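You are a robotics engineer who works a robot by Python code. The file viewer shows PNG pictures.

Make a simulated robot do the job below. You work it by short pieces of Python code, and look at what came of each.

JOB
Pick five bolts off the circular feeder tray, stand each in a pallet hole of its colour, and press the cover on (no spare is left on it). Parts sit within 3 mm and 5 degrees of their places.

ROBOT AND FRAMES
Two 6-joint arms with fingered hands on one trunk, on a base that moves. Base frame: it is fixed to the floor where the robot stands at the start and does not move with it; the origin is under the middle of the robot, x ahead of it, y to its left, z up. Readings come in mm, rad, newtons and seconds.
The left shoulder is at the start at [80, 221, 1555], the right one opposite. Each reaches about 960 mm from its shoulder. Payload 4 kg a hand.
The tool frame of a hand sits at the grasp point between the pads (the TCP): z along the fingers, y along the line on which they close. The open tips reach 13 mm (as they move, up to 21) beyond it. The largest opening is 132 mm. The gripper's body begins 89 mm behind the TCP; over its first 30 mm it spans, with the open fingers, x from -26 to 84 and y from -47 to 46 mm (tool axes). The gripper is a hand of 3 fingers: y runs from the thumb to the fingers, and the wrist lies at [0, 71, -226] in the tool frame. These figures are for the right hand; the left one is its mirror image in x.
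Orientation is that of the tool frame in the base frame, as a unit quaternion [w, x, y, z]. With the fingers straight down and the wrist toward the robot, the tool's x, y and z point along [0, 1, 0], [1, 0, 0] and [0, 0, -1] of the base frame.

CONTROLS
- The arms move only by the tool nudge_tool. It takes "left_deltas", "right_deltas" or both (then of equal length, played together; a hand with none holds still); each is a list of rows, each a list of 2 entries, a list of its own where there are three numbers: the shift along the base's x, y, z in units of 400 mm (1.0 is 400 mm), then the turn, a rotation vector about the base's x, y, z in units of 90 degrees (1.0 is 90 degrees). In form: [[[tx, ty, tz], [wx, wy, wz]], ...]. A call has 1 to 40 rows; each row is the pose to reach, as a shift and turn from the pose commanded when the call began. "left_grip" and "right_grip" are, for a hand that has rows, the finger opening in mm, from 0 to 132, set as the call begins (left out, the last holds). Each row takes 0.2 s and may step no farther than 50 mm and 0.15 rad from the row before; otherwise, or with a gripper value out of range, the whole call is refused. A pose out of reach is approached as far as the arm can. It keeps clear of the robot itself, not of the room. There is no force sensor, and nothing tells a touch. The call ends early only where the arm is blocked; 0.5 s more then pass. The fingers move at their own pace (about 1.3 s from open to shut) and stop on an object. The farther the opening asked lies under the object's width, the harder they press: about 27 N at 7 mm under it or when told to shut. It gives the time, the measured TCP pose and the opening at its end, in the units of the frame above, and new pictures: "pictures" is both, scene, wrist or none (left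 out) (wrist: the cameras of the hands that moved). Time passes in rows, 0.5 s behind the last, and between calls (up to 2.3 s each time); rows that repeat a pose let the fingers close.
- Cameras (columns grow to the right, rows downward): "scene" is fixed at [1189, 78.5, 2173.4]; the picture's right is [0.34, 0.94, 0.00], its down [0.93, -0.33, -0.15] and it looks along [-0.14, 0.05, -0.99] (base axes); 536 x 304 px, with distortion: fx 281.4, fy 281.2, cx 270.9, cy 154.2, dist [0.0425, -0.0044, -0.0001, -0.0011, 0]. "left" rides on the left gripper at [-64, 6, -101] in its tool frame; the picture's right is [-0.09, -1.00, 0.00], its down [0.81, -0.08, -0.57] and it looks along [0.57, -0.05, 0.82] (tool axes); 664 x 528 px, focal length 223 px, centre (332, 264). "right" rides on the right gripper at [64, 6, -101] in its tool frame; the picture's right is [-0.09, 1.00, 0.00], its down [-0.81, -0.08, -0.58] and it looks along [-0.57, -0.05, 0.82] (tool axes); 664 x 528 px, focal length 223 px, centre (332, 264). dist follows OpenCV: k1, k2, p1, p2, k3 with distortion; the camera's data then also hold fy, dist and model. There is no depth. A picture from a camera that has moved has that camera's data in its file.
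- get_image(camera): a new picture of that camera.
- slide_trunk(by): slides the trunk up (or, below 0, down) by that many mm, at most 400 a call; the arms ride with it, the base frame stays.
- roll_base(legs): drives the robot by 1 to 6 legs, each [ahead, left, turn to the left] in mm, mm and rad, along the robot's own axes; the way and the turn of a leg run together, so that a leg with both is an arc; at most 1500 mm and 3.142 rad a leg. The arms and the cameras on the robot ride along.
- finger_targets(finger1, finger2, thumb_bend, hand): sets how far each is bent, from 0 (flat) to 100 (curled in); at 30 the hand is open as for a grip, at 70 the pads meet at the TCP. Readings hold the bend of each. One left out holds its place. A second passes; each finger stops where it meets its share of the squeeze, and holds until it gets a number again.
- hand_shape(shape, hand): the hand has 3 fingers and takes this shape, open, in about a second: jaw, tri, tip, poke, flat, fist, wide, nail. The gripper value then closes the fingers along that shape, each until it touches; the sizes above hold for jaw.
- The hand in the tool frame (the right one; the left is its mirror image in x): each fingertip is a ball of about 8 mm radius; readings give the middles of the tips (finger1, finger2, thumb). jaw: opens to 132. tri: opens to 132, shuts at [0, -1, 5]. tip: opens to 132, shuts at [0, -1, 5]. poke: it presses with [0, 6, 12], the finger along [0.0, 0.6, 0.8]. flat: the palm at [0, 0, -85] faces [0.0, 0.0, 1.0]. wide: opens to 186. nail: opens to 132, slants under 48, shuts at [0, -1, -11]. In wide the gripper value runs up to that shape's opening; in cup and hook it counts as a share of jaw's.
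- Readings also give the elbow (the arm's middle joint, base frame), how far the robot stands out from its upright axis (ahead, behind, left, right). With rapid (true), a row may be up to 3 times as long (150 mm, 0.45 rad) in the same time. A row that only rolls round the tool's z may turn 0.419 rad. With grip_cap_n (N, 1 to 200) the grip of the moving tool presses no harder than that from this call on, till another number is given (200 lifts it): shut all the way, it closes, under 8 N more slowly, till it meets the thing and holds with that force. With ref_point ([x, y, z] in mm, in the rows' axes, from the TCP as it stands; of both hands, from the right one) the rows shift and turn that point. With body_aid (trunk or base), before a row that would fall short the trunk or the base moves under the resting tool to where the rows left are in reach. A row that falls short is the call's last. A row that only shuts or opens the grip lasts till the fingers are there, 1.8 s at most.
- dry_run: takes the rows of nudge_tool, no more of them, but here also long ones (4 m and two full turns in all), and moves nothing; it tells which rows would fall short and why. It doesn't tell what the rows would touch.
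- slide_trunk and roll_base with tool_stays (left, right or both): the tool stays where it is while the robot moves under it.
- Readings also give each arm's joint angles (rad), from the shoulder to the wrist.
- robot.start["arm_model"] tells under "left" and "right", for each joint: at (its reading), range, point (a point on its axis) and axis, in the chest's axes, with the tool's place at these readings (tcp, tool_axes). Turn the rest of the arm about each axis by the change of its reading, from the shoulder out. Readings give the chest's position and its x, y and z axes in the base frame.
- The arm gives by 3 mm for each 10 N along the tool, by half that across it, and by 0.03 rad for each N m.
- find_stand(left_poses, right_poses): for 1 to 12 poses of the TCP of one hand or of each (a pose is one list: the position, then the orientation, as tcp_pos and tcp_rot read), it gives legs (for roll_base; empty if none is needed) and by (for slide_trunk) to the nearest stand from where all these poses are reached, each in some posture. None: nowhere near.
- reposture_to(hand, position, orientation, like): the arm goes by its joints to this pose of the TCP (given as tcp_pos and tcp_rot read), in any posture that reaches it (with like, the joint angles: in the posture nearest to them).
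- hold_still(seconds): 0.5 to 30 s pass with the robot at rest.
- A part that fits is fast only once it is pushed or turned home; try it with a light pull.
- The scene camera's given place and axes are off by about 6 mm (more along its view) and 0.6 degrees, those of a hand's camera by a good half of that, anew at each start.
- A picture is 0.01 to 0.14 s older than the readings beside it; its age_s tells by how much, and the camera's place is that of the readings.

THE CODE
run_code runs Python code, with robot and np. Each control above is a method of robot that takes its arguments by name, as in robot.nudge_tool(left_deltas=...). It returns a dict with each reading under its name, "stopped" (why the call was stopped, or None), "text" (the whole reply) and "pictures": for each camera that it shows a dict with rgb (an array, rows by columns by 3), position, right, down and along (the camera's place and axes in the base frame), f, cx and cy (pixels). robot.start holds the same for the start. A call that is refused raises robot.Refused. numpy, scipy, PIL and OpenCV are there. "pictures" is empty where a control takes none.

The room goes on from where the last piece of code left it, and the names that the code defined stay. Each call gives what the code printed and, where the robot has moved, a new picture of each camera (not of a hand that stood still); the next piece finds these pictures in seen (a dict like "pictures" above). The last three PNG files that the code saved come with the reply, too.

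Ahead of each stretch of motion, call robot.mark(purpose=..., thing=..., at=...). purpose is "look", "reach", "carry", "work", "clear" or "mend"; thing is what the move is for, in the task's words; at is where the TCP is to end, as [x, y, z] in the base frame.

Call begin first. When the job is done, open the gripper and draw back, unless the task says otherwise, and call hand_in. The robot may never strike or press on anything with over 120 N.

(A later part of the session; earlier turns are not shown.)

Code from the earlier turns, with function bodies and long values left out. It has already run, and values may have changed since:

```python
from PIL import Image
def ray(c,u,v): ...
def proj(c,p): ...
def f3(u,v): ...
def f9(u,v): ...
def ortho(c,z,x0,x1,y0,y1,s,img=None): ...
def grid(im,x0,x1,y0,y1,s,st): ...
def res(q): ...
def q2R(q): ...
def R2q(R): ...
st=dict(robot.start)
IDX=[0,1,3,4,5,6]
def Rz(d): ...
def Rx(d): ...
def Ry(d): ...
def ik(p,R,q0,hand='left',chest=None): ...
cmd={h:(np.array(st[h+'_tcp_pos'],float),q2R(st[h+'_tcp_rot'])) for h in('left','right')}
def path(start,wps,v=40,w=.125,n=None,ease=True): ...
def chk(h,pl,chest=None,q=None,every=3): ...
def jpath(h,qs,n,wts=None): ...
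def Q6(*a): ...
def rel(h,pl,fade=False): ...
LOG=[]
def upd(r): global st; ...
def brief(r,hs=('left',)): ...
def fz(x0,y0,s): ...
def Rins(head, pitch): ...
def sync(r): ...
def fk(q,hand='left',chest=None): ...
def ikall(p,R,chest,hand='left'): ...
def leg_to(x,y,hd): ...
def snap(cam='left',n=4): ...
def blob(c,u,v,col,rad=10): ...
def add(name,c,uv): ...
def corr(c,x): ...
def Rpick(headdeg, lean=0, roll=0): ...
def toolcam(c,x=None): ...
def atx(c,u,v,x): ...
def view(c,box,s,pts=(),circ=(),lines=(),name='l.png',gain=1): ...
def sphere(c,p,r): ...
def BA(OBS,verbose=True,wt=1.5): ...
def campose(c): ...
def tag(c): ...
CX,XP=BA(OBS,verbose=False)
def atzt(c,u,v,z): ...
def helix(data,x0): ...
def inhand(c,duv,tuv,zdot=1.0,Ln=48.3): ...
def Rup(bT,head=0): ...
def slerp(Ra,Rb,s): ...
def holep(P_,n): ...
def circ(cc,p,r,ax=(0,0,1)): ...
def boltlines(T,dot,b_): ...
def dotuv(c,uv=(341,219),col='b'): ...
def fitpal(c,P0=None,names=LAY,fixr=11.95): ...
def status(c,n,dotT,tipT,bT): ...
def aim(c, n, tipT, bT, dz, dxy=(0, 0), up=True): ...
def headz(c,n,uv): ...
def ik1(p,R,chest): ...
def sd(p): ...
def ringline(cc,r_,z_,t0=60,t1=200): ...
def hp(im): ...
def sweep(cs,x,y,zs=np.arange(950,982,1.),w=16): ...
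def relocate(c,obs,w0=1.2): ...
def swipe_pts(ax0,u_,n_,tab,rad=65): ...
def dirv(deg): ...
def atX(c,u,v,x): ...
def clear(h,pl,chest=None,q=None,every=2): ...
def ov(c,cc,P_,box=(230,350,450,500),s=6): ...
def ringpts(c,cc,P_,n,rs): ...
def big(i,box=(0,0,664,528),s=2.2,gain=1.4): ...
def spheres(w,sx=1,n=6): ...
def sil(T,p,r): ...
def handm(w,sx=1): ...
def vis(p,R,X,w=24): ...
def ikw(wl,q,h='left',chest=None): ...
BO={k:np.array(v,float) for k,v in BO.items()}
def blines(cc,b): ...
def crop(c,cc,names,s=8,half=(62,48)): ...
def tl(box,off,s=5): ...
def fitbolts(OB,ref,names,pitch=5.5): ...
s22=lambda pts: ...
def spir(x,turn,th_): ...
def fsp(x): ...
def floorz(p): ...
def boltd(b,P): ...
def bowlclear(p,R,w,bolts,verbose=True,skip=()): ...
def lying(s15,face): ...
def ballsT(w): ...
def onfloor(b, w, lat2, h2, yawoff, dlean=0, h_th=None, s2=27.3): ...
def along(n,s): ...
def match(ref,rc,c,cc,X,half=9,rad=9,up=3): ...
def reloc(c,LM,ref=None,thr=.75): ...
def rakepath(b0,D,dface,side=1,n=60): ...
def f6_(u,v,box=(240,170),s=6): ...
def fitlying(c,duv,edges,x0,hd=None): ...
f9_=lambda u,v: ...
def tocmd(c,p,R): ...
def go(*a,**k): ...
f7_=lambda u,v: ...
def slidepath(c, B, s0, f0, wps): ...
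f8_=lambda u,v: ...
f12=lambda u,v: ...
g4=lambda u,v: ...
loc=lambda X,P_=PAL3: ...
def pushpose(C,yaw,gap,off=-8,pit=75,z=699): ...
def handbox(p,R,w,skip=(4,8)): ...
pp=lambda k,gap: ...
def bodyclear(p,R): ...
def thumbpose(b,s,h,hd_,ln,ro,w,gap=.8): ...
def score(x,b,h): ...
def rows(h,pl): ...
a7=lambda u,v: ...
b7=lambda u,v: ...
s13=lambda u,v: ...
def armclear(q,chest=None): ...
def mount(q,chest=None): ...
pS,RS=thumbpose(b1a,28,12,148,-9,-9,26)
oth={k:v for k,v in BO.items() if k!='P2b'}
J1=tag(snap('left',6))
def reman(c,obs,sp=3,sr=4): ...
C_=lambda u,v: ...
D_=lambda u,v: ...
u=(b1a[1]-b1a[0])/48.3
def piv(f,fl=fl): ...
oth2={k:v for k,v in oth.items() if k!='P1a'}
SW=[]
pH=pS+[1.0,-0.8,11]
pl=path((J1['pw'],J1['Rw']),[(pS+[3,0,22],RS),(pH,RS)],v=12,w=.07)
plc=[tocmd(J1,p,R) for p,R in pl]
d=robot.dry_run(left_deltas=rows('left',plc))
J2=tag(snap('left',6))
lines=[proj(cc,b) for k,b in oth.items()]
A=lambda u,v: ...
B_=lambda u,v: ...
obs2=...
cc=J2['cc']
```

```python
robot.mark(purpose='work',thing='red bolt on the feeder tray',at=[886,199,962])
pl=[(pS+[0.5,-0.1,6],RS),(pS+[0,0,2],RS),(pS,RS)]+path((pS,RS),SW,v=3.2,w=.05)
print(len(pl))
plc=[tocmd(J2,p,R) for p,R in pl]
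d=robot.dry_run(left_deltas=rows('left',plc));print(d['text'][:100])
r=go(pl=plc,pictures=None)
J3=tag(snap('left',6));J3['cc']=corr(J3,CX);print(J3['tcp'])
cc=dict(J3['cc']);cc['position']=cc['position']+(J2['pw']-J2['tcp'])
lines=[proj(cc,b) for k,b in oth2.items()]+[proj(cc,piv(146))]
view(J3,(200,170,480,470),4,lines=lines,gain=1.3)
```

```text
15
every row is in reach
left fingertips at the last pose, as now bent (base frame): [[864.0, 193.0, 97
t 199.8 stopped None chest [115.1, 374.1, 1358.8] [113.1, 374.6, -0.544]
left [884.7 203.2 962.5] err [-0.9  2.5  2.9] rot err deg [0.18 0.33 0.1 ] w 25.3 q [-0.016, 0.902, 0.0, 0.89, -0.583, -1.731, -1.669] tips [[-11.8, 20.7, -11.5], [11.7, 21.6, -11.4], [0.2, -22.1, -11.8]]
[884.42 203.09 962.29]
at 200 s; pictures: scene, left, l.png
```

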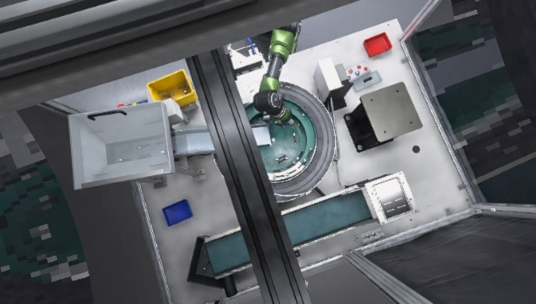

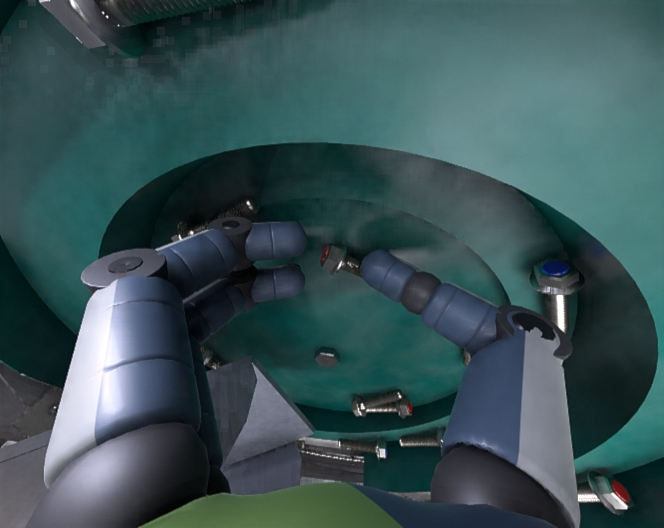

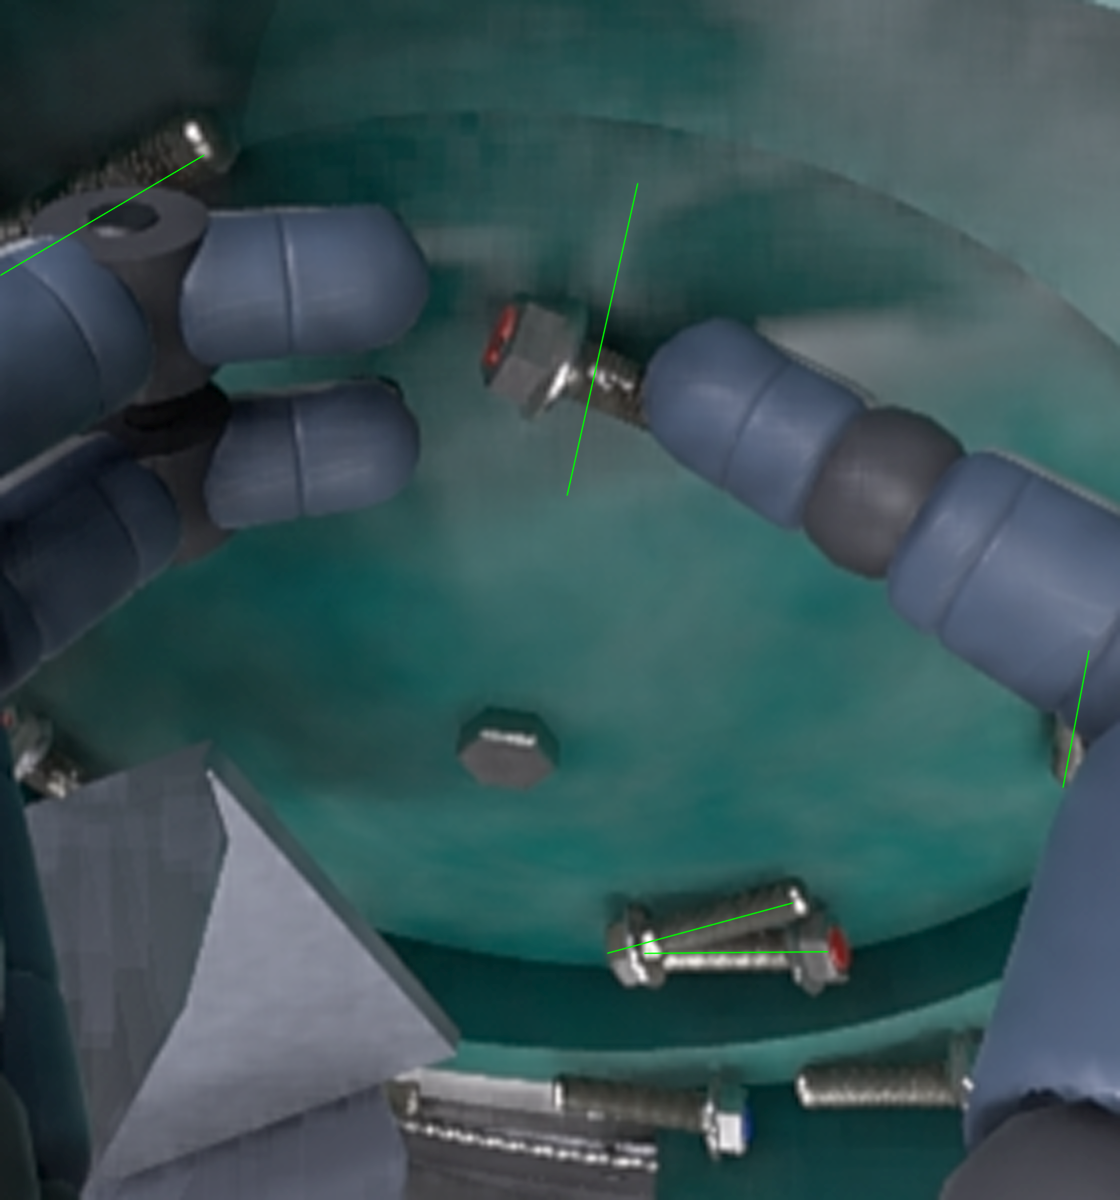

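```python
a=view(J3,(300,225,400,300),12,name='a.png',gain=1.5)
b=view(J3,(300,335,440,435),9,name='b.png',gain=1.3)
c_=view(J3,(180,180,280,260),12,name='c.png',gain=1.5)
for uv,col in(((325,254),'r'),((409,407),'r'),((555,268),'b')):
    try: print(dotuv(J3,uv,col))
    except Exception as e: print(e)
```

```text
(np.float64(324.69716935090287), np.float64(253.69899951195703))
(np.float64(408.82531667484204), np.float64(407.2860412999779))
(np.float64(554.7424037812289), np.float64(268.129593903733))
at 200 s; pictures: a.png, b.png, c.png
```

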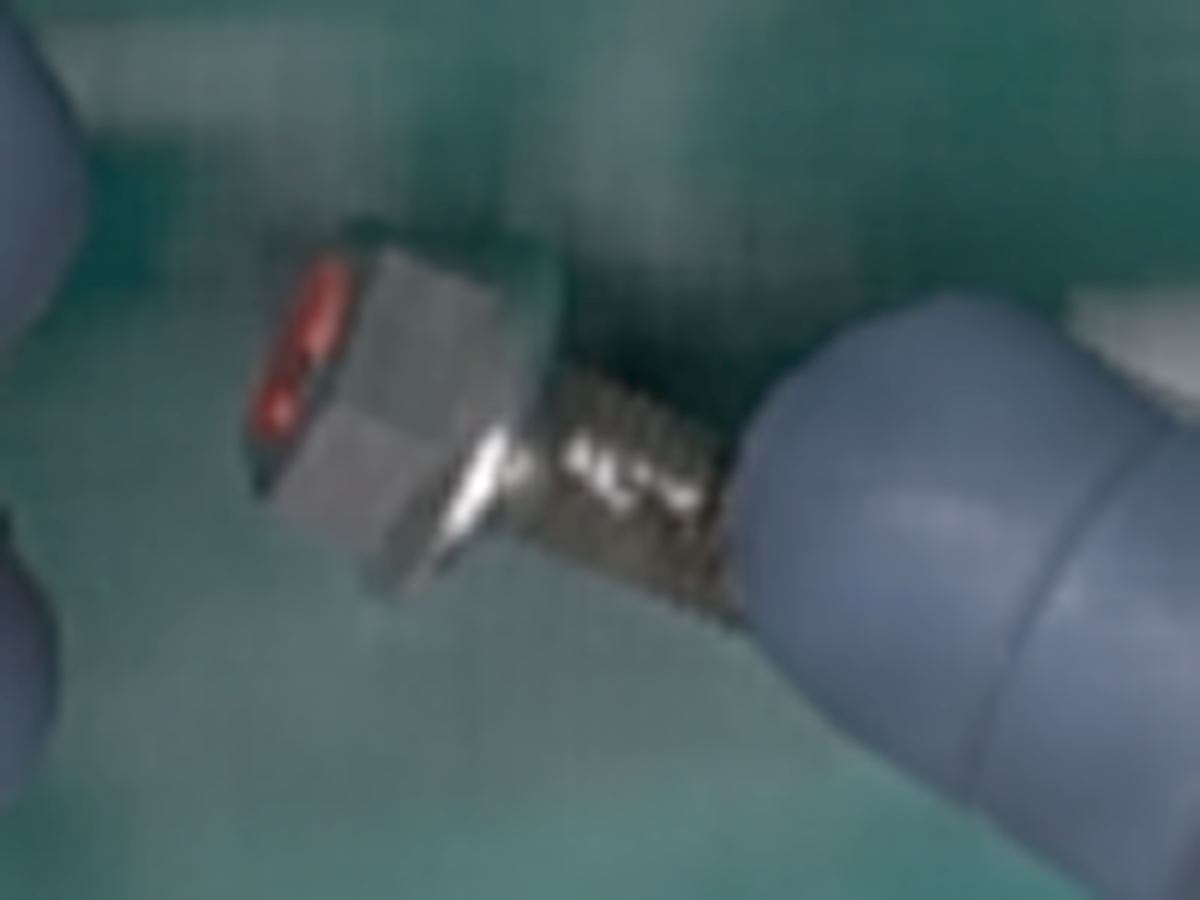

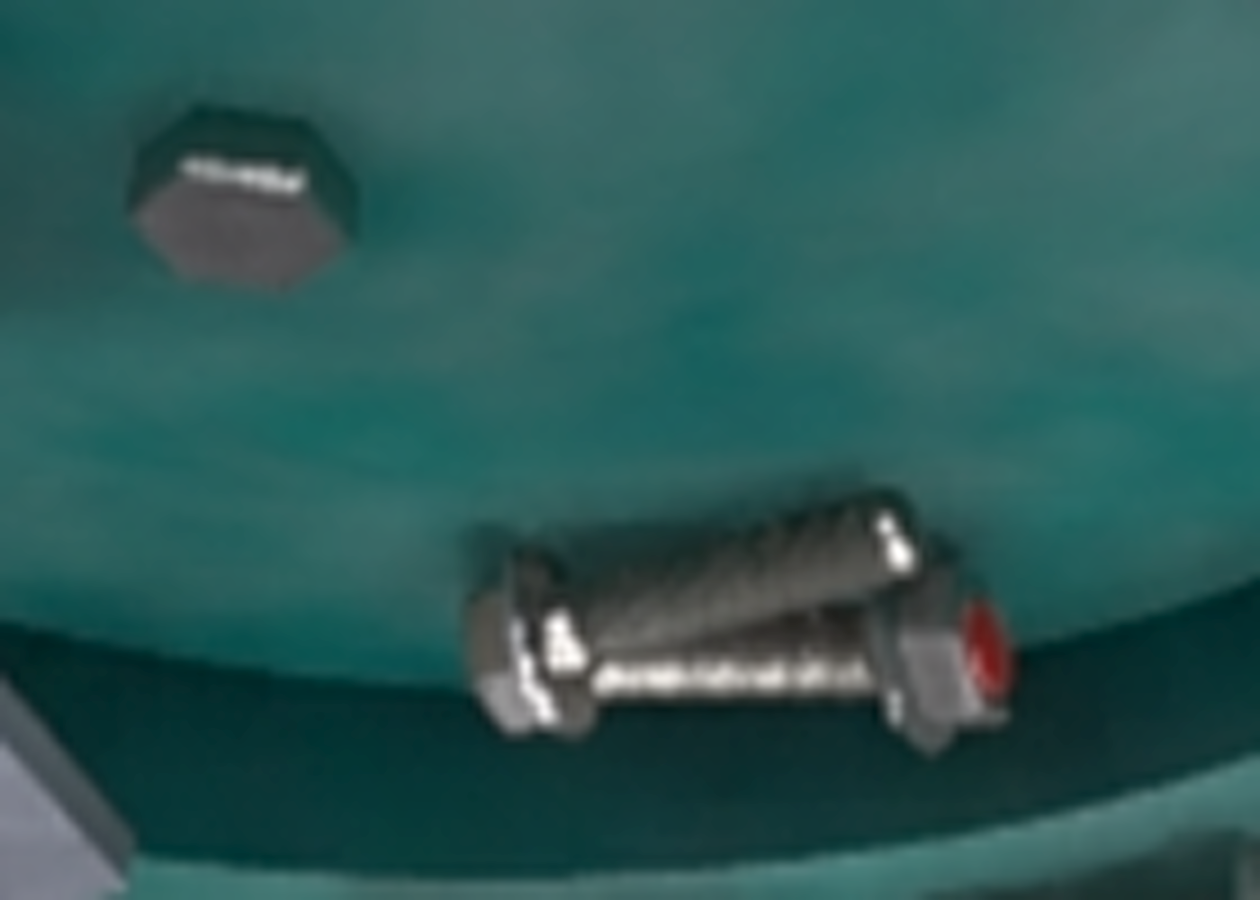

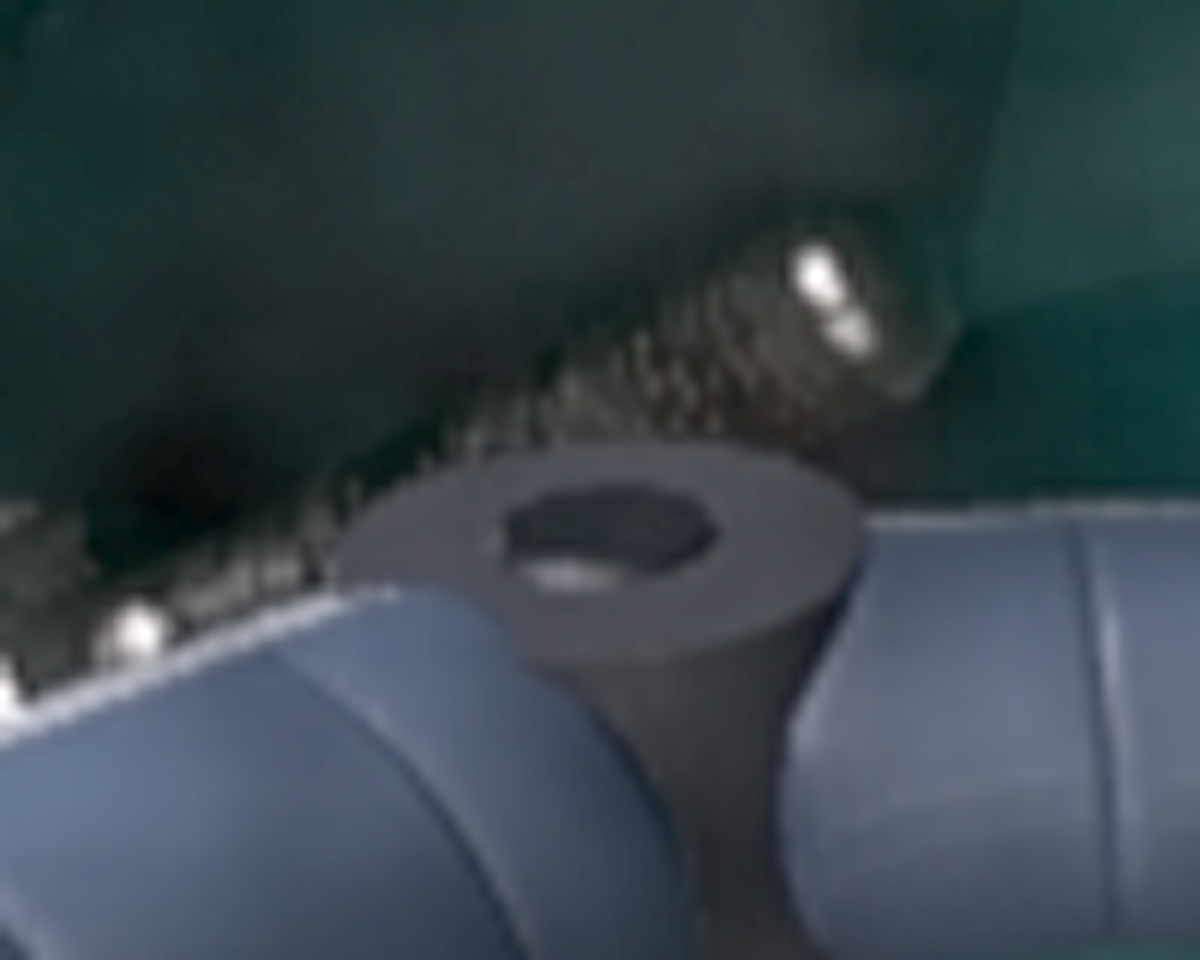

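```python
A=lambda u,v:np.array(f6_(u,v,(300,225),12));B_=lambda u,v:np.array(f6_(u,v,(300,335),9));C_=lambda u,v:np.array(f6_(u,v,(180,180),12))
obs3=[([960,160.5,974],B_(240,232),.7),(BO['P3a'][0],B_(985,653),.6),(BO['P3b'][1],B_(890,535),1.2),(BO['S1'][1],C_(860,305),1.5),(BO['S4'][0],np.array([554.7,268.1]),3)]
print(reman(J3,obs3,sp=2.5,sr=3),J3['tcp'],cmd['left'][0],SW[-1][0])
bn,xn=fitlying(J3,A(305,348),[A(580,360),A(720,432),A(530,540),A(735,628)],[895,205,213])
print(bn)
T=J3['pw']+J3['Rw']@ballsT(25.4)[2];print('thumb',T,T[2]-floorz(T),boltd(bn,T[None])-8.5,(T-bn[0])@((bn[1]-bn[0])/48.3))
view(J3,(300,225,400,300),12,name='a.png',gain=1.5,lines=[proj(J3['cc'],bn)])
q=np.array(st['left_joint angles'])
print(fk(q)[0],J3['tcp'])
for yo in (0,-5,-10):
    p,R,att=onfloor(bn,20,16.8,6.5,yo,1,7,27.5);qq,e=ik(p,R,q);print(att,qq[IDX].round(2),round(e,1),mount(qq),armclear(qq),round(bodyclear(p,R)),end='');bowlclear(p,R,20,{**oth2,'P1a':bn})
```

```text
shift [ 1.4 -3.3 -0.8 -0.1 -0.9 -0.9]
[[0.1, -0.4], [-0.4, 0.1], [1.3, 0.9], [0.2, 0.2], [-0.8, -0.1]]
[885.9  199.77 961.53] [884.42 203.09 962.29] [885.65 200.71 959.59] [885.89 198.57 961.76]
bolt [893.6 208.1 217.1  -0.1] [ 0.1 -0.2  0.4 -1.2 -0.8 -0.4 -0.2]
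[[881.65 199.12 969.68]
 [920.03 228.12 965.33]]
thumb [897.65 219.45 970.72] [10.16] [-5.15] 24.82661611450845
[879.94 204.4  963.18] [884.42 203.09 962.29]
(np.float64(-142.9), np.float64(0.0), np.float64(-8.5)) [ 0.04  1.23  0.22 -0.23 -1.92 -0.45] 8.0 [28, 27, 45, 25] [26, 167, 141, 125] 18   [894.4 207.8 956.9] floor -1.5(f20.0) chute -0.3(f11.8) trk0 2.2(th0.3) trk1 -11.2(th1.8) P1a 1.0(f10.0)
(np.float64(-147.9), np.float64(0.5), np.float64(-8.4)) [ 0.04  1.23  0.22 -0.28 -1.9  -0.53] 6.6 [25, 25, 44, 22] [23, 165, 140, 124] 18   [895.  209.5 956.8] floor -1.5(f20.0) chute -0.8(f11.8) trk0 2.0(th0.3) trk1 -11.4(th2.0) P1a -1.0(f10.0)
(np.float64(-152.9), np.float64(1.0), np.float64(-8.2)) [ 0.03  1.23  0.22 -0.32 -1.88 -0.61] 5.0 [23, 23, 43, 20] [21, 164, 139, 123] 15   [895.8 211.2 956.7] floor -1.5(f20.0) chute -3.4(f12.0) trk0 1.9(th0.3) trk1 -11.5(th2.0) P1a -2.9(f10.0)
at 200 s; pictures: a.png
```

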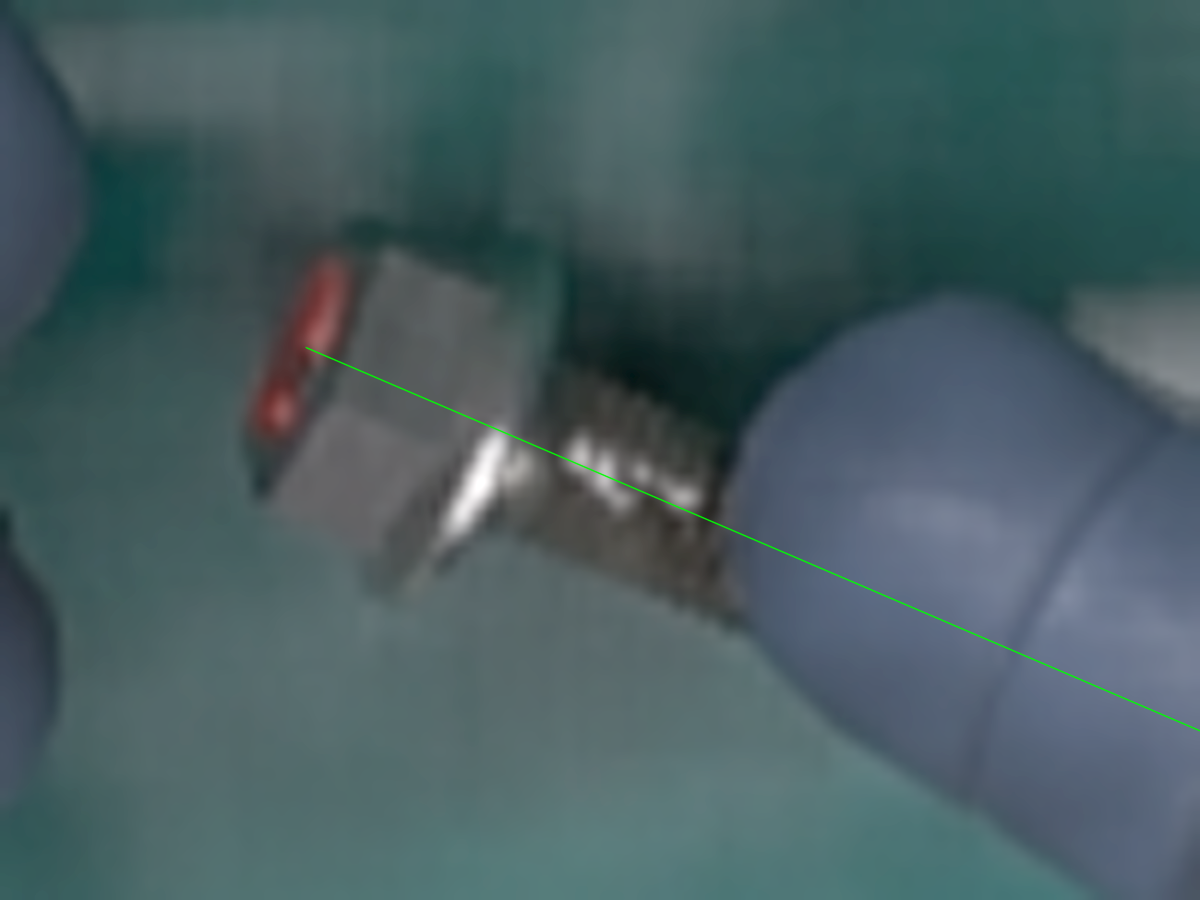

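```python
cc=J3['cc']
def ballcirc(c,P,r):
    cc=c['cc'];d=P-cc['position'];D=np.linalg.norm(d);d=d/D;a=np.cross(d,[0,0,1.]);a/=np.linalg.norm(a);b=np.cross(d,a);t=np.linspace(0,2*np.pi,40)[:,None]
    rr=r*np.sqrt(1-(r/D)**2);return proj(cc,P-d*r*r/D+rr*(np.cos(t)*a+np.sin(t)*b))
L=[ballcirc(J3,J3['pw']+J3['Rw']@B,r_) for B,r_ in zip(ballsT(25.4),(8,8,8.5))]
L2=[ballcirc(J3,J3['pw']+J3['Rw']@B,8) for B in J3['tips']]
view(J3,(260,210,420,310),8,name='a.png',gain=1.5,lines=L+blines(cc,bn))
view(J3,(260,210,420,310),8,name='b.png',gain=1.5,lines=L2)
for f in (150,160,170,180,190,200):
    print('facing',f)
    for y in (225,218,211,204,197):
        s=''
        for x in (886,893,900,907,914,921):
            b=lying(np.array([x,y]),f);p,R,att=onfloor(b,20,16.8,6.5,-1,1,7,27.5);qq,e=ik(p,R,q);d=bowlclear(p,R,20,oth2,verbose=False);d.pop('floor');d['body']=bodyclear(p,R)-3;d['mount']=min(mount(qq))-4;d['q4']=(qq[3]-.3)*50-e;d['trk0']+=1.5
            k=min(d,key=d.get);s+='%5.1f%-6s'%(d[k],k)
        print(y,s)
```

```text
facing 150
225   0.8trk0    2.9trk1    3.7body    3.7body    4.2body    6.4body  
218   3.1trk0    4.1body    4.1body    3.8chute   0.2chute   0.5chute 
211   4.6body    4.6body    5.6body   -0.2chute  -6.1chute  -5.8chute 
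204   1.0mount   2.0mount   3.3chute  -2.6chute  -8.9chute  -7.6chute 
197  -3.0mount  -2.0mount  -2.0mount  -6.4chute -10.7chute  -8.3chute 
facing 160
225  -7.8trk1   -5.3trk1   -3.2trk1   -1.3trk1    0.2trk1    1.3trk1  
218  -1.4trk1    1.2trk1    1.0chute  -2.2chute  -0.4chute   5.0chute 
211   4.0body    3.9body   -2.4chute  -8.8chute  -5.1chute  -1.5chute 
204   1.0mount   1.0mount  -3.9chute -10.6chute  -8.0chute  -7.2chute 
197  -5.0mount  -4.0mount  -6.5chute -10.2chute  -9.5chute  -8.1chute 
facing 170
225 -11.5trk1  -11.5trk1  -10.0trk1   -7.7trk1   -5.7trk1   -4.0trk1  
218  -9.3trk1   -6.3trk1   -3.6trk1   -1.1trk1    1.1trk1   -4.6q4    
211  -3.2trk1   -4.4chute  -9.7chute  -3.2chute  -1.5chute  -6.9q4    
204   0.0mount  -5.4chute -10.0chute  -8.0chute  -7.3chute  -9.7chute 
197  -6.0mount  -6.4chute  -9.8chute  -9.5chute  -8.0chute -11.9q4    
facing 180
225 -11.5trk1  -11.5trk1  -11.5trk1  -11.5trk1  -10.5trk1   -8.3trk1  
218 -11.5trk1  -11.5trk1   -9.6trk1   -6.7trk1   -5.6q4    -10.4q4    
211 -10.2trk1   -7.5chute  -3.4trk1   -3.4chute  -7.9q4    -12.6q4    
204  -7.2chute  -8.8chute  -7.6chute  -6.4chute -10.3q4    -14.9q4    
197  -8.1chute  -9.5chute -11.0mount  -8.5q4    -12.8q4    -17.2q4    
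facing 190
225 -11.5trk1  -11.5trk1  -11.5trk1  -11.5trk1  -11.5trk1  -13.9q4    
218 -11.5trk1  -11.5trk1  -11.5trk1  -11.2trk1  -10.9q4    -15.8q4    
211 -11.3trk1  -11.3trk1   -8.7trk1   -8.4q4    -13.1q4    -17.9q4    
204 -10.3trk1   -6.7trk1   -6.6chute -10.8q4    -15.3q4    -19.9q4    
197  -9.5chute  -9.0mount  -9.0q4    -13.3q4    -17.6q4    -21.9q4    
facing 200
225 -11.5trk1  -11.5trk1  -11.5trk1  -11.5trk1  -14.3q4    -18.8q4    
218 -11.5trk1  -11.5trk1  -11.5trk1  -11.5trk1  -15.6q4    -20.4q4    
211 -11.5trk1  -11.5trk1  -11.5trk1  -12.9q4    -17.5q4    -22.4q4    
204 -11.2trk1  -10.7trk1  -10.7q4    -15.0q4    -19.7q4    -24.2q4    
197  -9.9trk1   -9.1chute -13.0q4    -17.4q4    -21.8q4    -26.1q4
at 200 s; pictures: a.png, b.png
```

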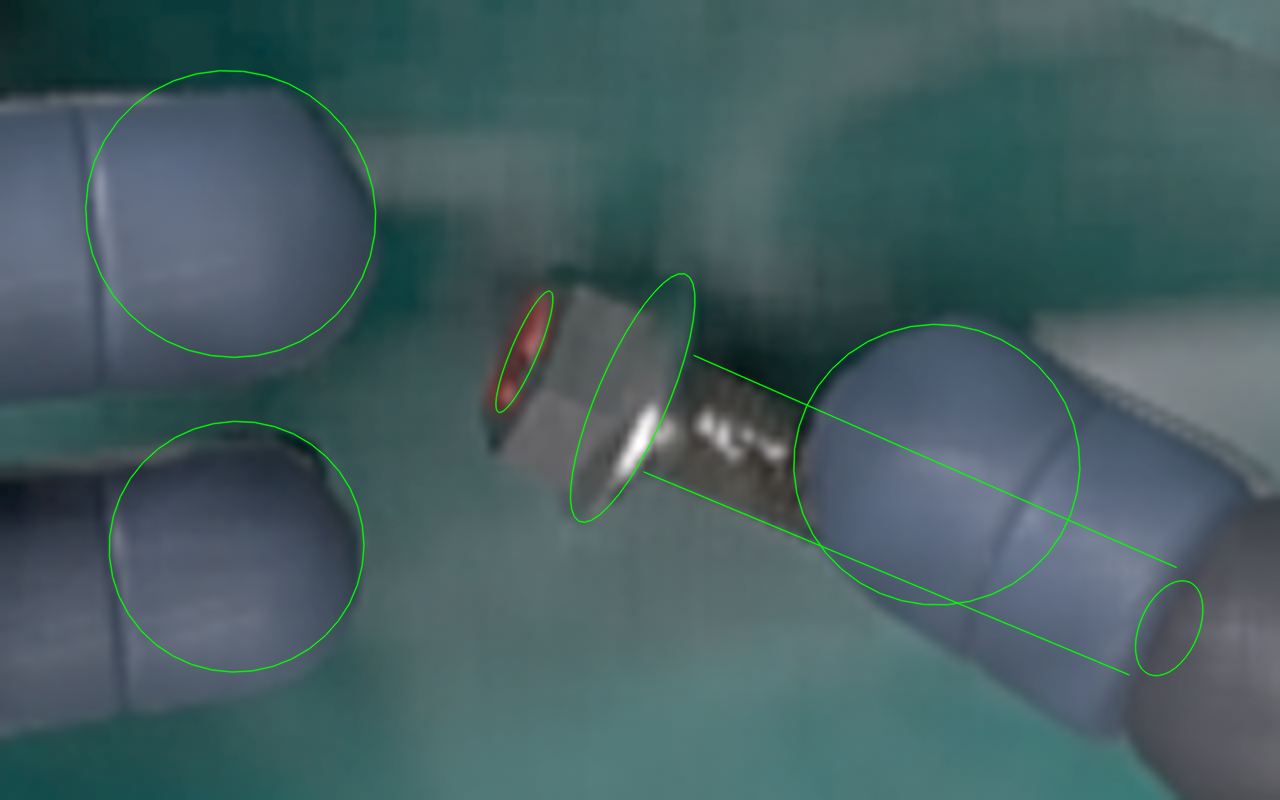

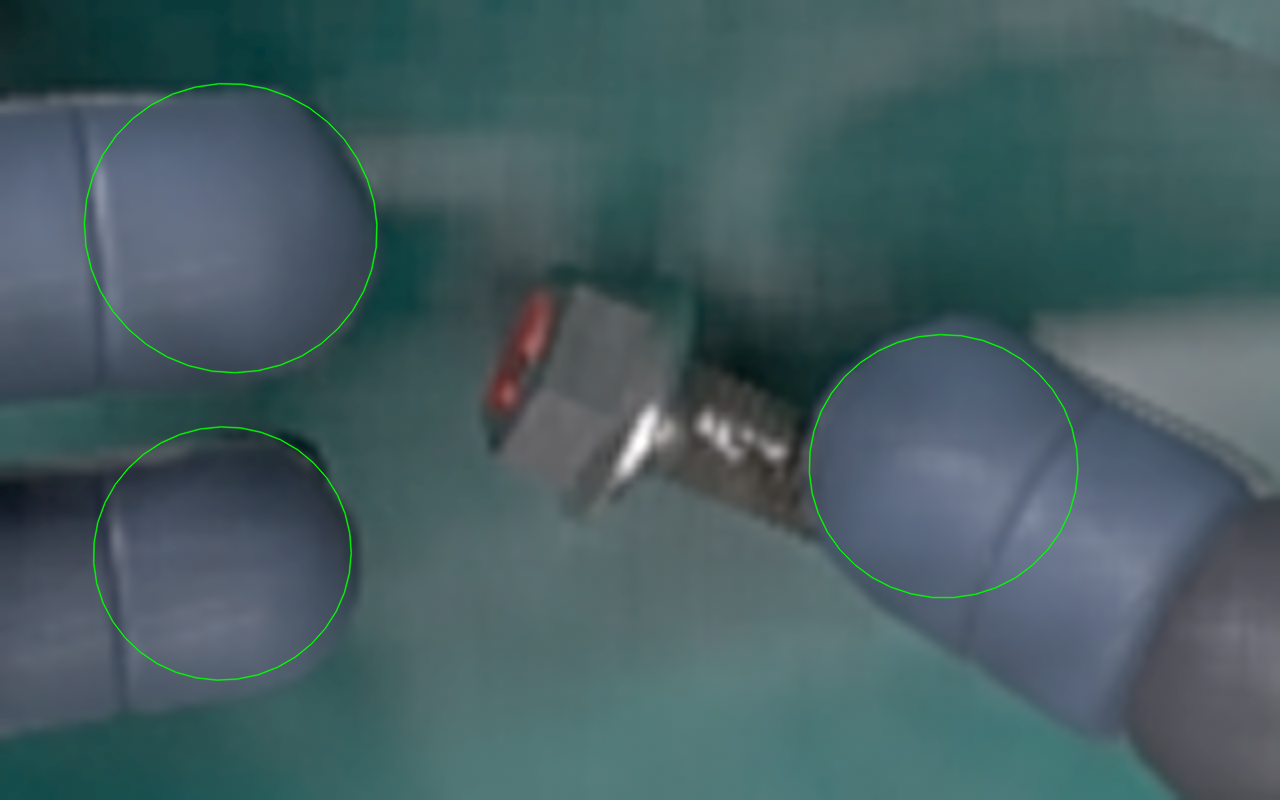

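```python
a=view(J2,(305,230,375,285),12,name=None,gain=1.6,lines=blines(J2['cc'],BO['P1a']));a0=view(J2,(305,230,375,285),12,name=None,gain=1.6)
b=view(J3,(305,230,375,285),12,name=None,gain=1.6,lines=blines(J3['cc'],bn));b0=view(J3,(305,230,375,285),12,name=None,gain=1.6)
Image.fromarray(np.vstack([np.hstack([a0,a]),np.hstack([b0,b])])).save('a.png')
a=view(J1,(275,195,365,265),9,name=None,gain=1.6,lines=blines(J1['cc'],BO['P1a']));a0=view(J1,(275,195,365,265),9,name=None,gain=1.6)
b=view(J2,(410,335,500,405),9,name=None,gain=1.4,lines=blines(J2['cc'],BO['P2a']));b0=view(J2,(410,335,500,405),9,name=None,gain=1.4)
Image.fromarray(np.vstack([np.hstack([a0,a]),np.hstack([b0,b])])).save('b.png')
for c,b in((J2,BO['P1a']),(J3,bn)): print((b[0]-c['cc']['position'])@c['cc']['along'])
```

```text
121.69944480726531
108.69988993811246
at 200 s; pictures: a.png, b.png
```

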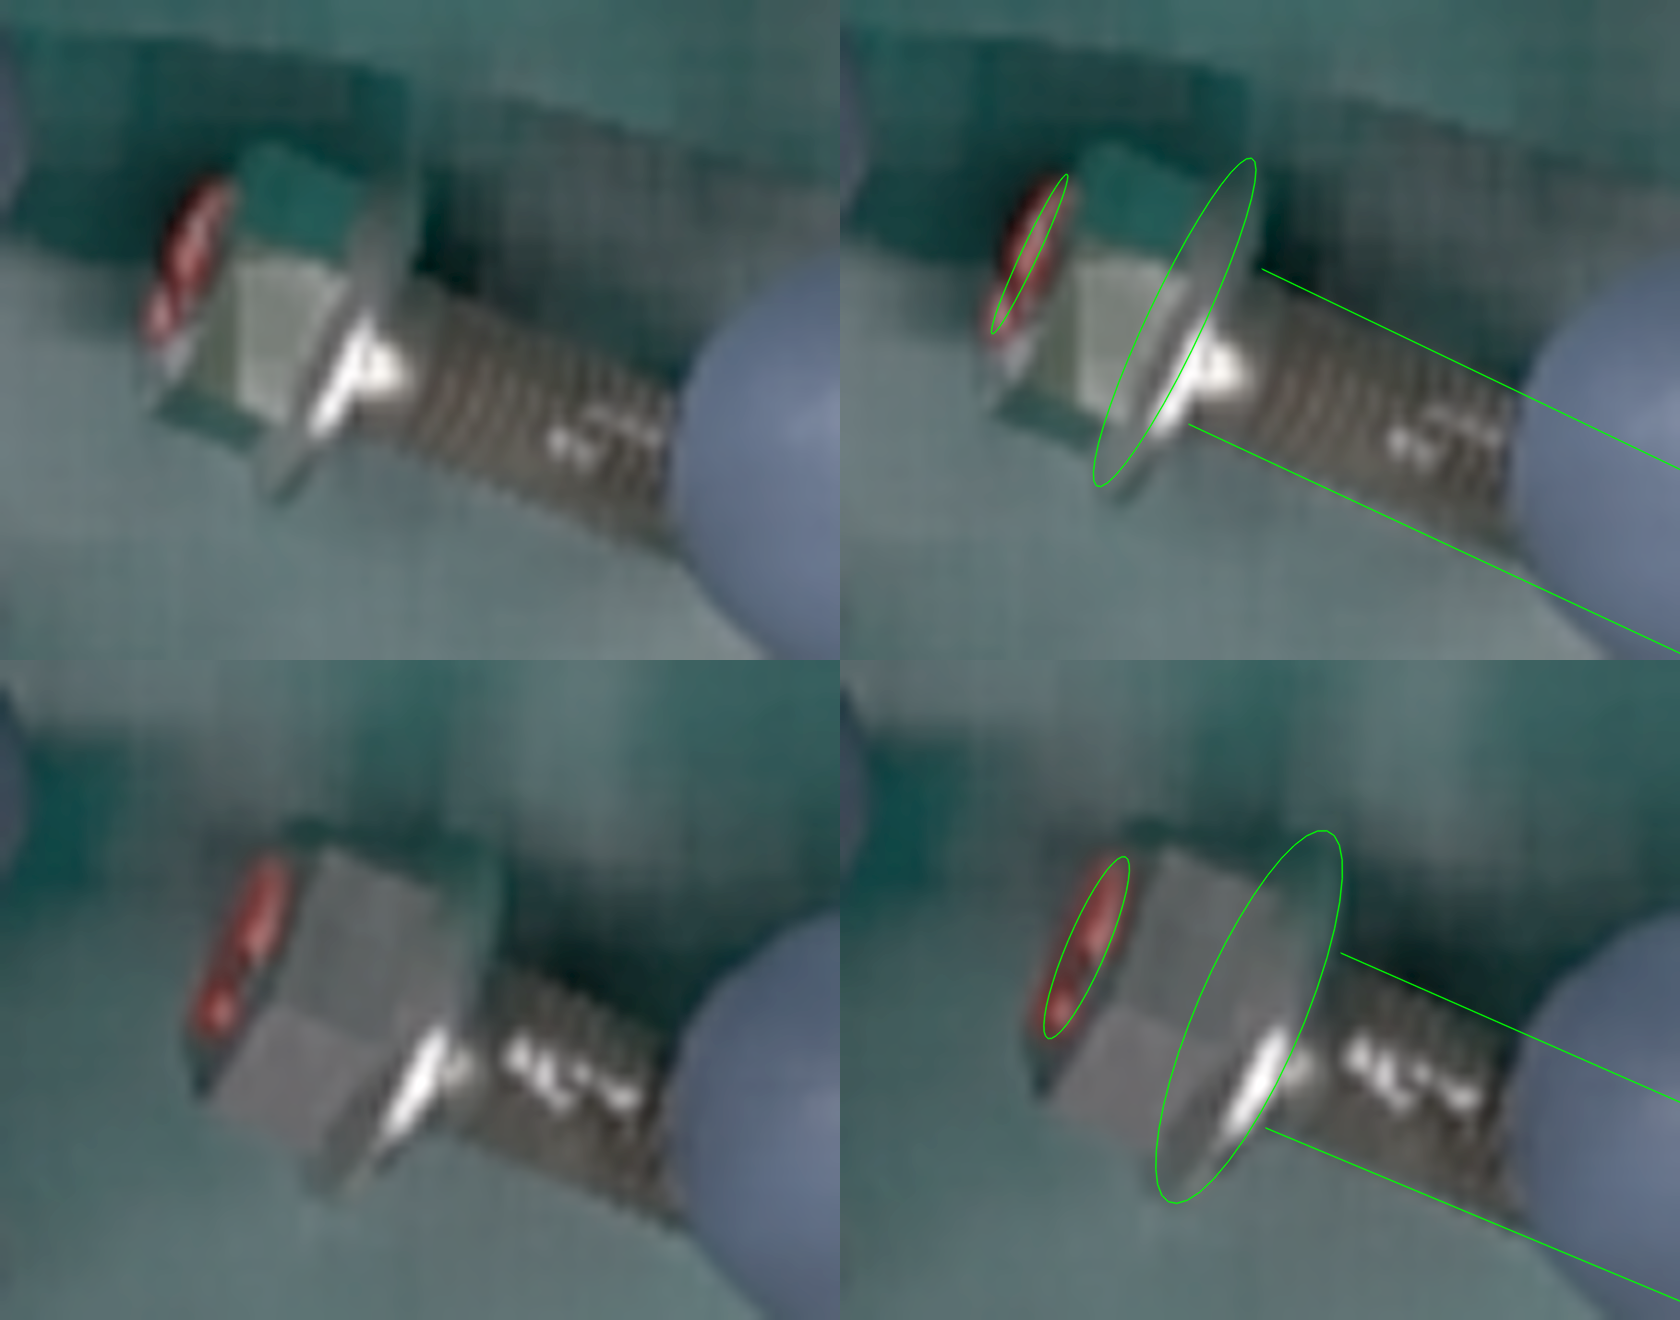

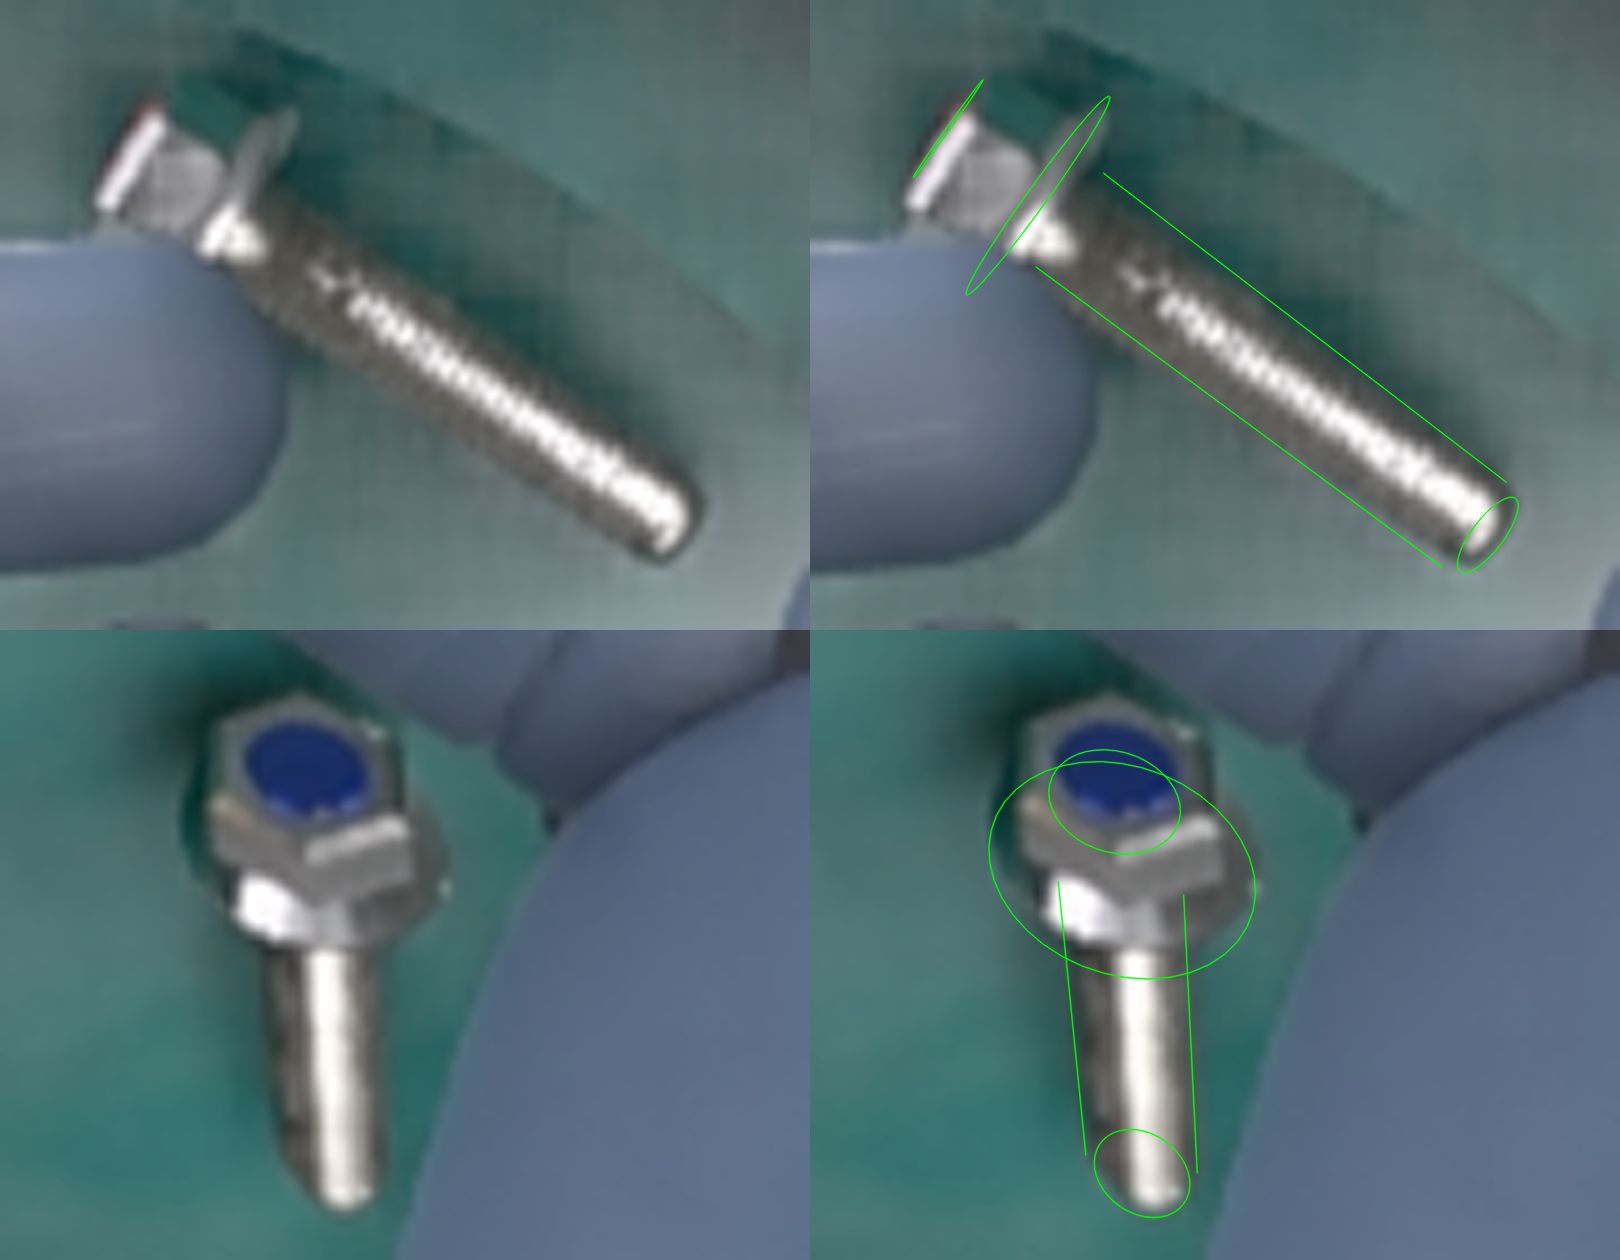

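```python
seenw=[]
for r in LOG:
    if r.get('left_shape')=='nail' and 'left_fingertips' in r:
        w=float(r['left_grip_width'])
        if not seenw or abs(w-seenw[-1][0])>.5: seenw.append((round(w,1),np.array(r['left_fingertips']).tolist(),np.array(r['left_bend']).tolist()))
for s in sorted(seenw): print(s)
```

```text
(0.0, [[-11.9, 4.9, -10.8], [11.5, 2.9, -11.2], [0.0, -6.6, -12.4]], [76.0, 77.0, 60.0])
(2.9, [[-11.9, 11.2, -10.5], [12.3, 7.5, -11.8], [-0.2, -9.3, -11.8]], [73.0, 75.0, 57.0])
(5.7, [[-12.0, 12.1, -10.6], [12.1, 7.1, -12.0], [-0.3, -11.5, -12.4]], [73.0, 75.0, 55.0])
(5.8, [[-12.4, 12.3, -10.8], [11.6, 6.5, -10.9], [0.2, -11.9, -12.1]], [72.0, 75.0, 55.0])
(6.8, [[-12.0, 12.1, -10.6], [12.3, 7.5, -11.6], [0.3, -12.7, -13.2]], [72.0, 75.0, 55.0])
(7.5, [[-12.9, 13.8, -10.5], [12.0, 7.0, -11.0], [-0.3, -14.0, -13.2]], [72.0, 75.0, 54.0])
(13.4, [[-11.5, 14.3, -10.6], [11.6, 13.5, -11.3], [0.3, -15.5, -11.9]], [72.0, 72.0, 52.0])
(15.9, [[-12.0, 15.1, -11.9], [11.5, 16.5, -11.1], [-0.5, -17.5, -12.4]], [71.0, 71.0, 51.0])
(19.9, [[-12.1, 18.2, -11.3], [12.1, 17.1, -11.1], [-0.5, -19.3, -11.6]], [70.0, 70.0, 48.0])
(21.7, [[-12.0, 19.1, -10.0], [11.9, 18.9, -11.2], [-0.2, -19.8, -12.2]], [69.0, 69.0, 48.0])
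(24.2, [[-12.3, 20.1, -9.6], [12.6, 19.9, -11.1], [-0.3, -21.0, -12.1]], [68.0, 68.0, 48.0])
(25.3, [[-11.8, 20.7, -11.5], [11.7, 21.6, -11.4], [0.2, -22.1, -11.8]], [68.0, 68.0, 48.0])
(25.9, [[-11.8, 20.7, -11.5], [11.7, 21.6, -11.4], [0.3, -21.3, -12.4]], [68.0, 68.0, 48.0])
(27.2, [[-12.2, 22.4, -9.5], [12.1, 20.6, -11.3], [0.2, -22.9, -12.6]], [67.0, 67.0, 48.0])
(27.4, [[-11.5, 21.7, -9.9], [12.1, 22.6, -9.9], [-0.4, -23.2, -12.0]], [66.0, 67.0, 48.0])
at 200 s; pictures: none, as the robot has not moved
```

```python
o,dr=ray(J3['cc'],*A(305,348));bt=bn+3.7*dr/np.linalg.norm(dr);print(bt)
DZ=2.5   # local floor seems this much lower than my model
FKO=J3['pw']-fk(q)[0];print(FKO)
def tpose(t,att,w=25.4):
    R=Rpick(*att);return np.array(t)-R@ballsT(w)[2],R
def score(t,att,b,w=25.4,full=False):
    p,R=tpose(t,att,w);P,Rr,nm=spheres(w);Pw=P@R.T+p;f=np.array([n[0]=='f' for n in nm])
    d=bowlclear(p,R,w,oth2,verbose=False);d.pop('floor');d['trk0']+=2
    d['head']=(boltd(b,Pw[f])-Rr[f]).min();d['ffloor']=(Pw[f,2]-floorz(Pw[f])-Rr[f]).min()+3
    d['body']=bodyclear(p,R)-3
    if min(d.values())<0 and not full: return min(d.values()),d
    qq,e=ik(p-FKO,R,q);d['mount']=min(mount(qq))-3;d['q4']=(qq[3]-.3)*50-e;d['j6']=(1.97-abs(qq[5]))*100
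    return min(d.values()),d
def tpos(b,s,lat,h):
    u=(b[1]-b[0])/48.3;face=np.degrees(np.arctan2(-u[1],-u[0]));n=np.r_[dirv(face-90)[:2],0];t=b[0]+s*u+lat*n;t[2]=floorz(t)[0]+h;return t
fl2=np.array([883,210.5,0])
for f in (210,195,180,165,152):
    b=piv(f,fl2);t=tpos(b,40,12,7.5);res=[]
    for hd_ in (110,120,130,140,150,160,170):
        for ln in (-12,-4,4):
            for ro in (-6,-12,-18,-24,-30):
                sc,d=score(t,(hd_,ln,ro),b);res.append((round(sc,1),hd_,ln,ro,min(d,key=d.get)))
    res.sort(reverse=True);print(f,t.round(1),[tuple(float(x) if not isinstance(x,str) else x for x in r_) for r_ in res[:7]])
```

```text
[[883.27 197.75 966.65]
 [921.65 226.75 962.3 ]]
[ 5.96 -4.63 -1.65]
210 [904.8 236.9 967.2] [(3.9, 130.0, 4.0, -30.0, 'head'), (3.2, 130.0, -4.0, -30.0, 'head'), (2.2, 140.0, -4.0, -24.0, 'head'), (0.9, 130.0, 4.0, -24.0, 'head'), (0.8, 140.0, 4.0, -24.0, 'S4'), (0.3, 130.0, -4.0, -24.0, 'head'), (0.1, 120.0, 4.0, -30.0, 'P2a')]
195 [911.  230.4 968.1] [(3.9, 140.0, -4.0, -30.0, 'q4'), (2.3, 150.0, -4.0, -24.0, 'head'), (2.1, 170.0, -4.0, -18.0, 'trk1'), (1.8, 130.0, -4.0, -24.0, 'head'), (1.2, 160.0, 4.0, -18.0, 'chute'), (1.1, 140.0, -4.0, -24.0, 'head'), (0.5, 110.0, 4.0, -24.0, 'P2a')]
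180 [915.2 222.5 969.2] [(4.3, 110.0, -4.0, -24.0, 'head'), (4.0, 110.0, 4.0, -24.0, 'head'), (3.7, 140.0, -4.0, -24.0, 'q4'), (2.6, 160.0, -4.0, -24.0, 'chute'), (2.3, 120.0, -4.0, -24.0, 'head'), (2.0, 170.0, 4.0, -24.0, 'S4'), (1.8, 140.0, 4.0, -24.0, 'body')]
165 [917.2 213.8 970.1] [(5.4, 110.0, 4.0, -30.0, 'head'), (4.7, 140.0, 4.0, -12.0, 'chute'), (4.5, 140.0, 4.0, -6.0, 'chute'), (4.4, 130.0, -4.0, -18.0, 'head'), (3.7, 140.0, 4.0, -18.0, 'chute'), (3.5, 130.0, 4.0, -24.0, 'P2a'), (3.1, 140.0, 4.0, -24.0, 'chute')]
152 [917.1 206.  970.8] [(9.2, 130.0, 4.0, -18.0, 'head'), (8.2, 130.0, 4.0, -12.0, 'head'), (7.2, 130.0, 4.0, -24.0, 'P2a'), (6.8, 130.0, 4.0, -6.0, 'ffloor'), (6.4, 120.0, 4.0, -24.0, 'head'), (6.1, 120.0, 4.0, -30.0, 'P2a'), (6.1, 120.0, -4.0, -18.0, 'head')]
at 200 s; pictures: none, as the robot has not moved
```

```python
for w in (42,):
  for f in (210,195,180,165,152):
    b=piv(f,fl2);t=tpos(b,40,12,7.5);res=[]
    for hd_ in (120,130,140,150):
        for ln in (-8,-2,4):
            for ro in (-8,-12,-16,-20,-24):
                sc,d=score(t,(hd_,ln,ro),b,w);res.append((round(sc,1),hd_,ln,ro,min(d,key=d.get)))
    res.sort(reverse=True);print(w,f,t.round(1),[tuple(float(x) if not isinstance(x,str) else x for x in r_) for r_ in res[:9]])
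```

```text
42 210 [904.8 236.9 967.2] [(11.9, 140.0, -8.0, -16.0, 'head'), (11.7, 140.0, -2.0, -16.0, 'S4'), (10.9, 140.0, -2.0, -12.0, 'head'), (10.4, 140.0, -8.0, -12.0, 'ffloor'), (10.3, 130.0, -8.0, -20.0, 'trk1'), (9.8, 140.0, -8.0, -20.0, 'q4'), (9.6, 130.0, -2.0, -24.0, 'body'), (9.0, 150.0, -2.0, -12.0, 'trk1'), (8.7, 140.0, -2.0, -20.0, 'S4')]
42 195 [911.  230.4 968.1] [(12.3, 140.0, -2.0, -20.0, 'head'), (11.9, 130.0, -2.0, -16.0, 'trk1'), (11.8, 130.0, -8.0, -16.0, 'head'), (11.3, 140.0, -2.0, -24.0, 'body'), (11.3, 130.0, -8.0, -12.0, 'head'), (11.1, 140.0, -2.0, -16.0, 'head'), (11.0, 130.0, -2.0, -20.0, 'P2a'), (10.2, 140.0, -2.0, -12.0, 'head'), (9.9, 130.0, -2.0, -12.0, 'trk1')]
42 180 [915.2 222.5 969.2] [(12.2, 130.0, -2.0, -16.0, 'head'), (11.8, 120.0, -8.0, -16.0, 'head'), (11.0, 130.0, -2.0, -12.0, 'head'), (10.6, 140.0, 4.0, -12.0, 'body'), (10.4, 130.0, 4.0, -12.0, 'body'), (10.1, 120.0, -2.0, -20.0, 'P2a'), (9.9, 130.0, 4.0, -8.0, 'head'), (9.7, 130.0, -2.0, -20.0, 'P2a'), (9.7, 120.0, -2.0, -16.0, 'trk1')]
42 165 [917.2 213.8 970.1] [(15.8, 130.0, 4.0, -16.0, 'P2a'), (15.1, 120.0, -2.0, -20.0, 'P2a'), (13.9, 120.0, -2.0, -16.0, 'trk1'), (13.8, 120.0, 4.0, -20.0, 'P2a'), (13.0, 130.0, 4.0, -12.0, 'S1'), (12.0, 130.0, 4.0, -20.0, 'P2a'), (11.6, 120.0, -2.0, -12.0, 'trk1'), (11.5, 120.0, 4.0, -16.0, 'trk1'), (11.3, 120.0, -2.0, -24.0, 'P2a')]
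42 152 [917.1 206.  970.8] [(16.1, 120.0, 4.0, -20.0, 'trk1'), (14.9, 120.0, 4.0, -24.0, 'P2a'), (14.9, 120.0, -2.0, -20.0, 'chute'), (14.7, 130.0, 4.0, -20.0, 'chute'), (14.5, 120.0, -2.0, -16.0, 'chute'), (14.0, 130.0, 4.0, -16.0, 'chute'), (13.0, 120.0, 4.0, -16.0, 'trk1'), (11.9, 130.0, 4.0, -24.0, 'P2a'), (11.4, 130.0, 4.0, -12.0, 'S1')]
at 200 s; pictures: none, as the robot has not moved
```

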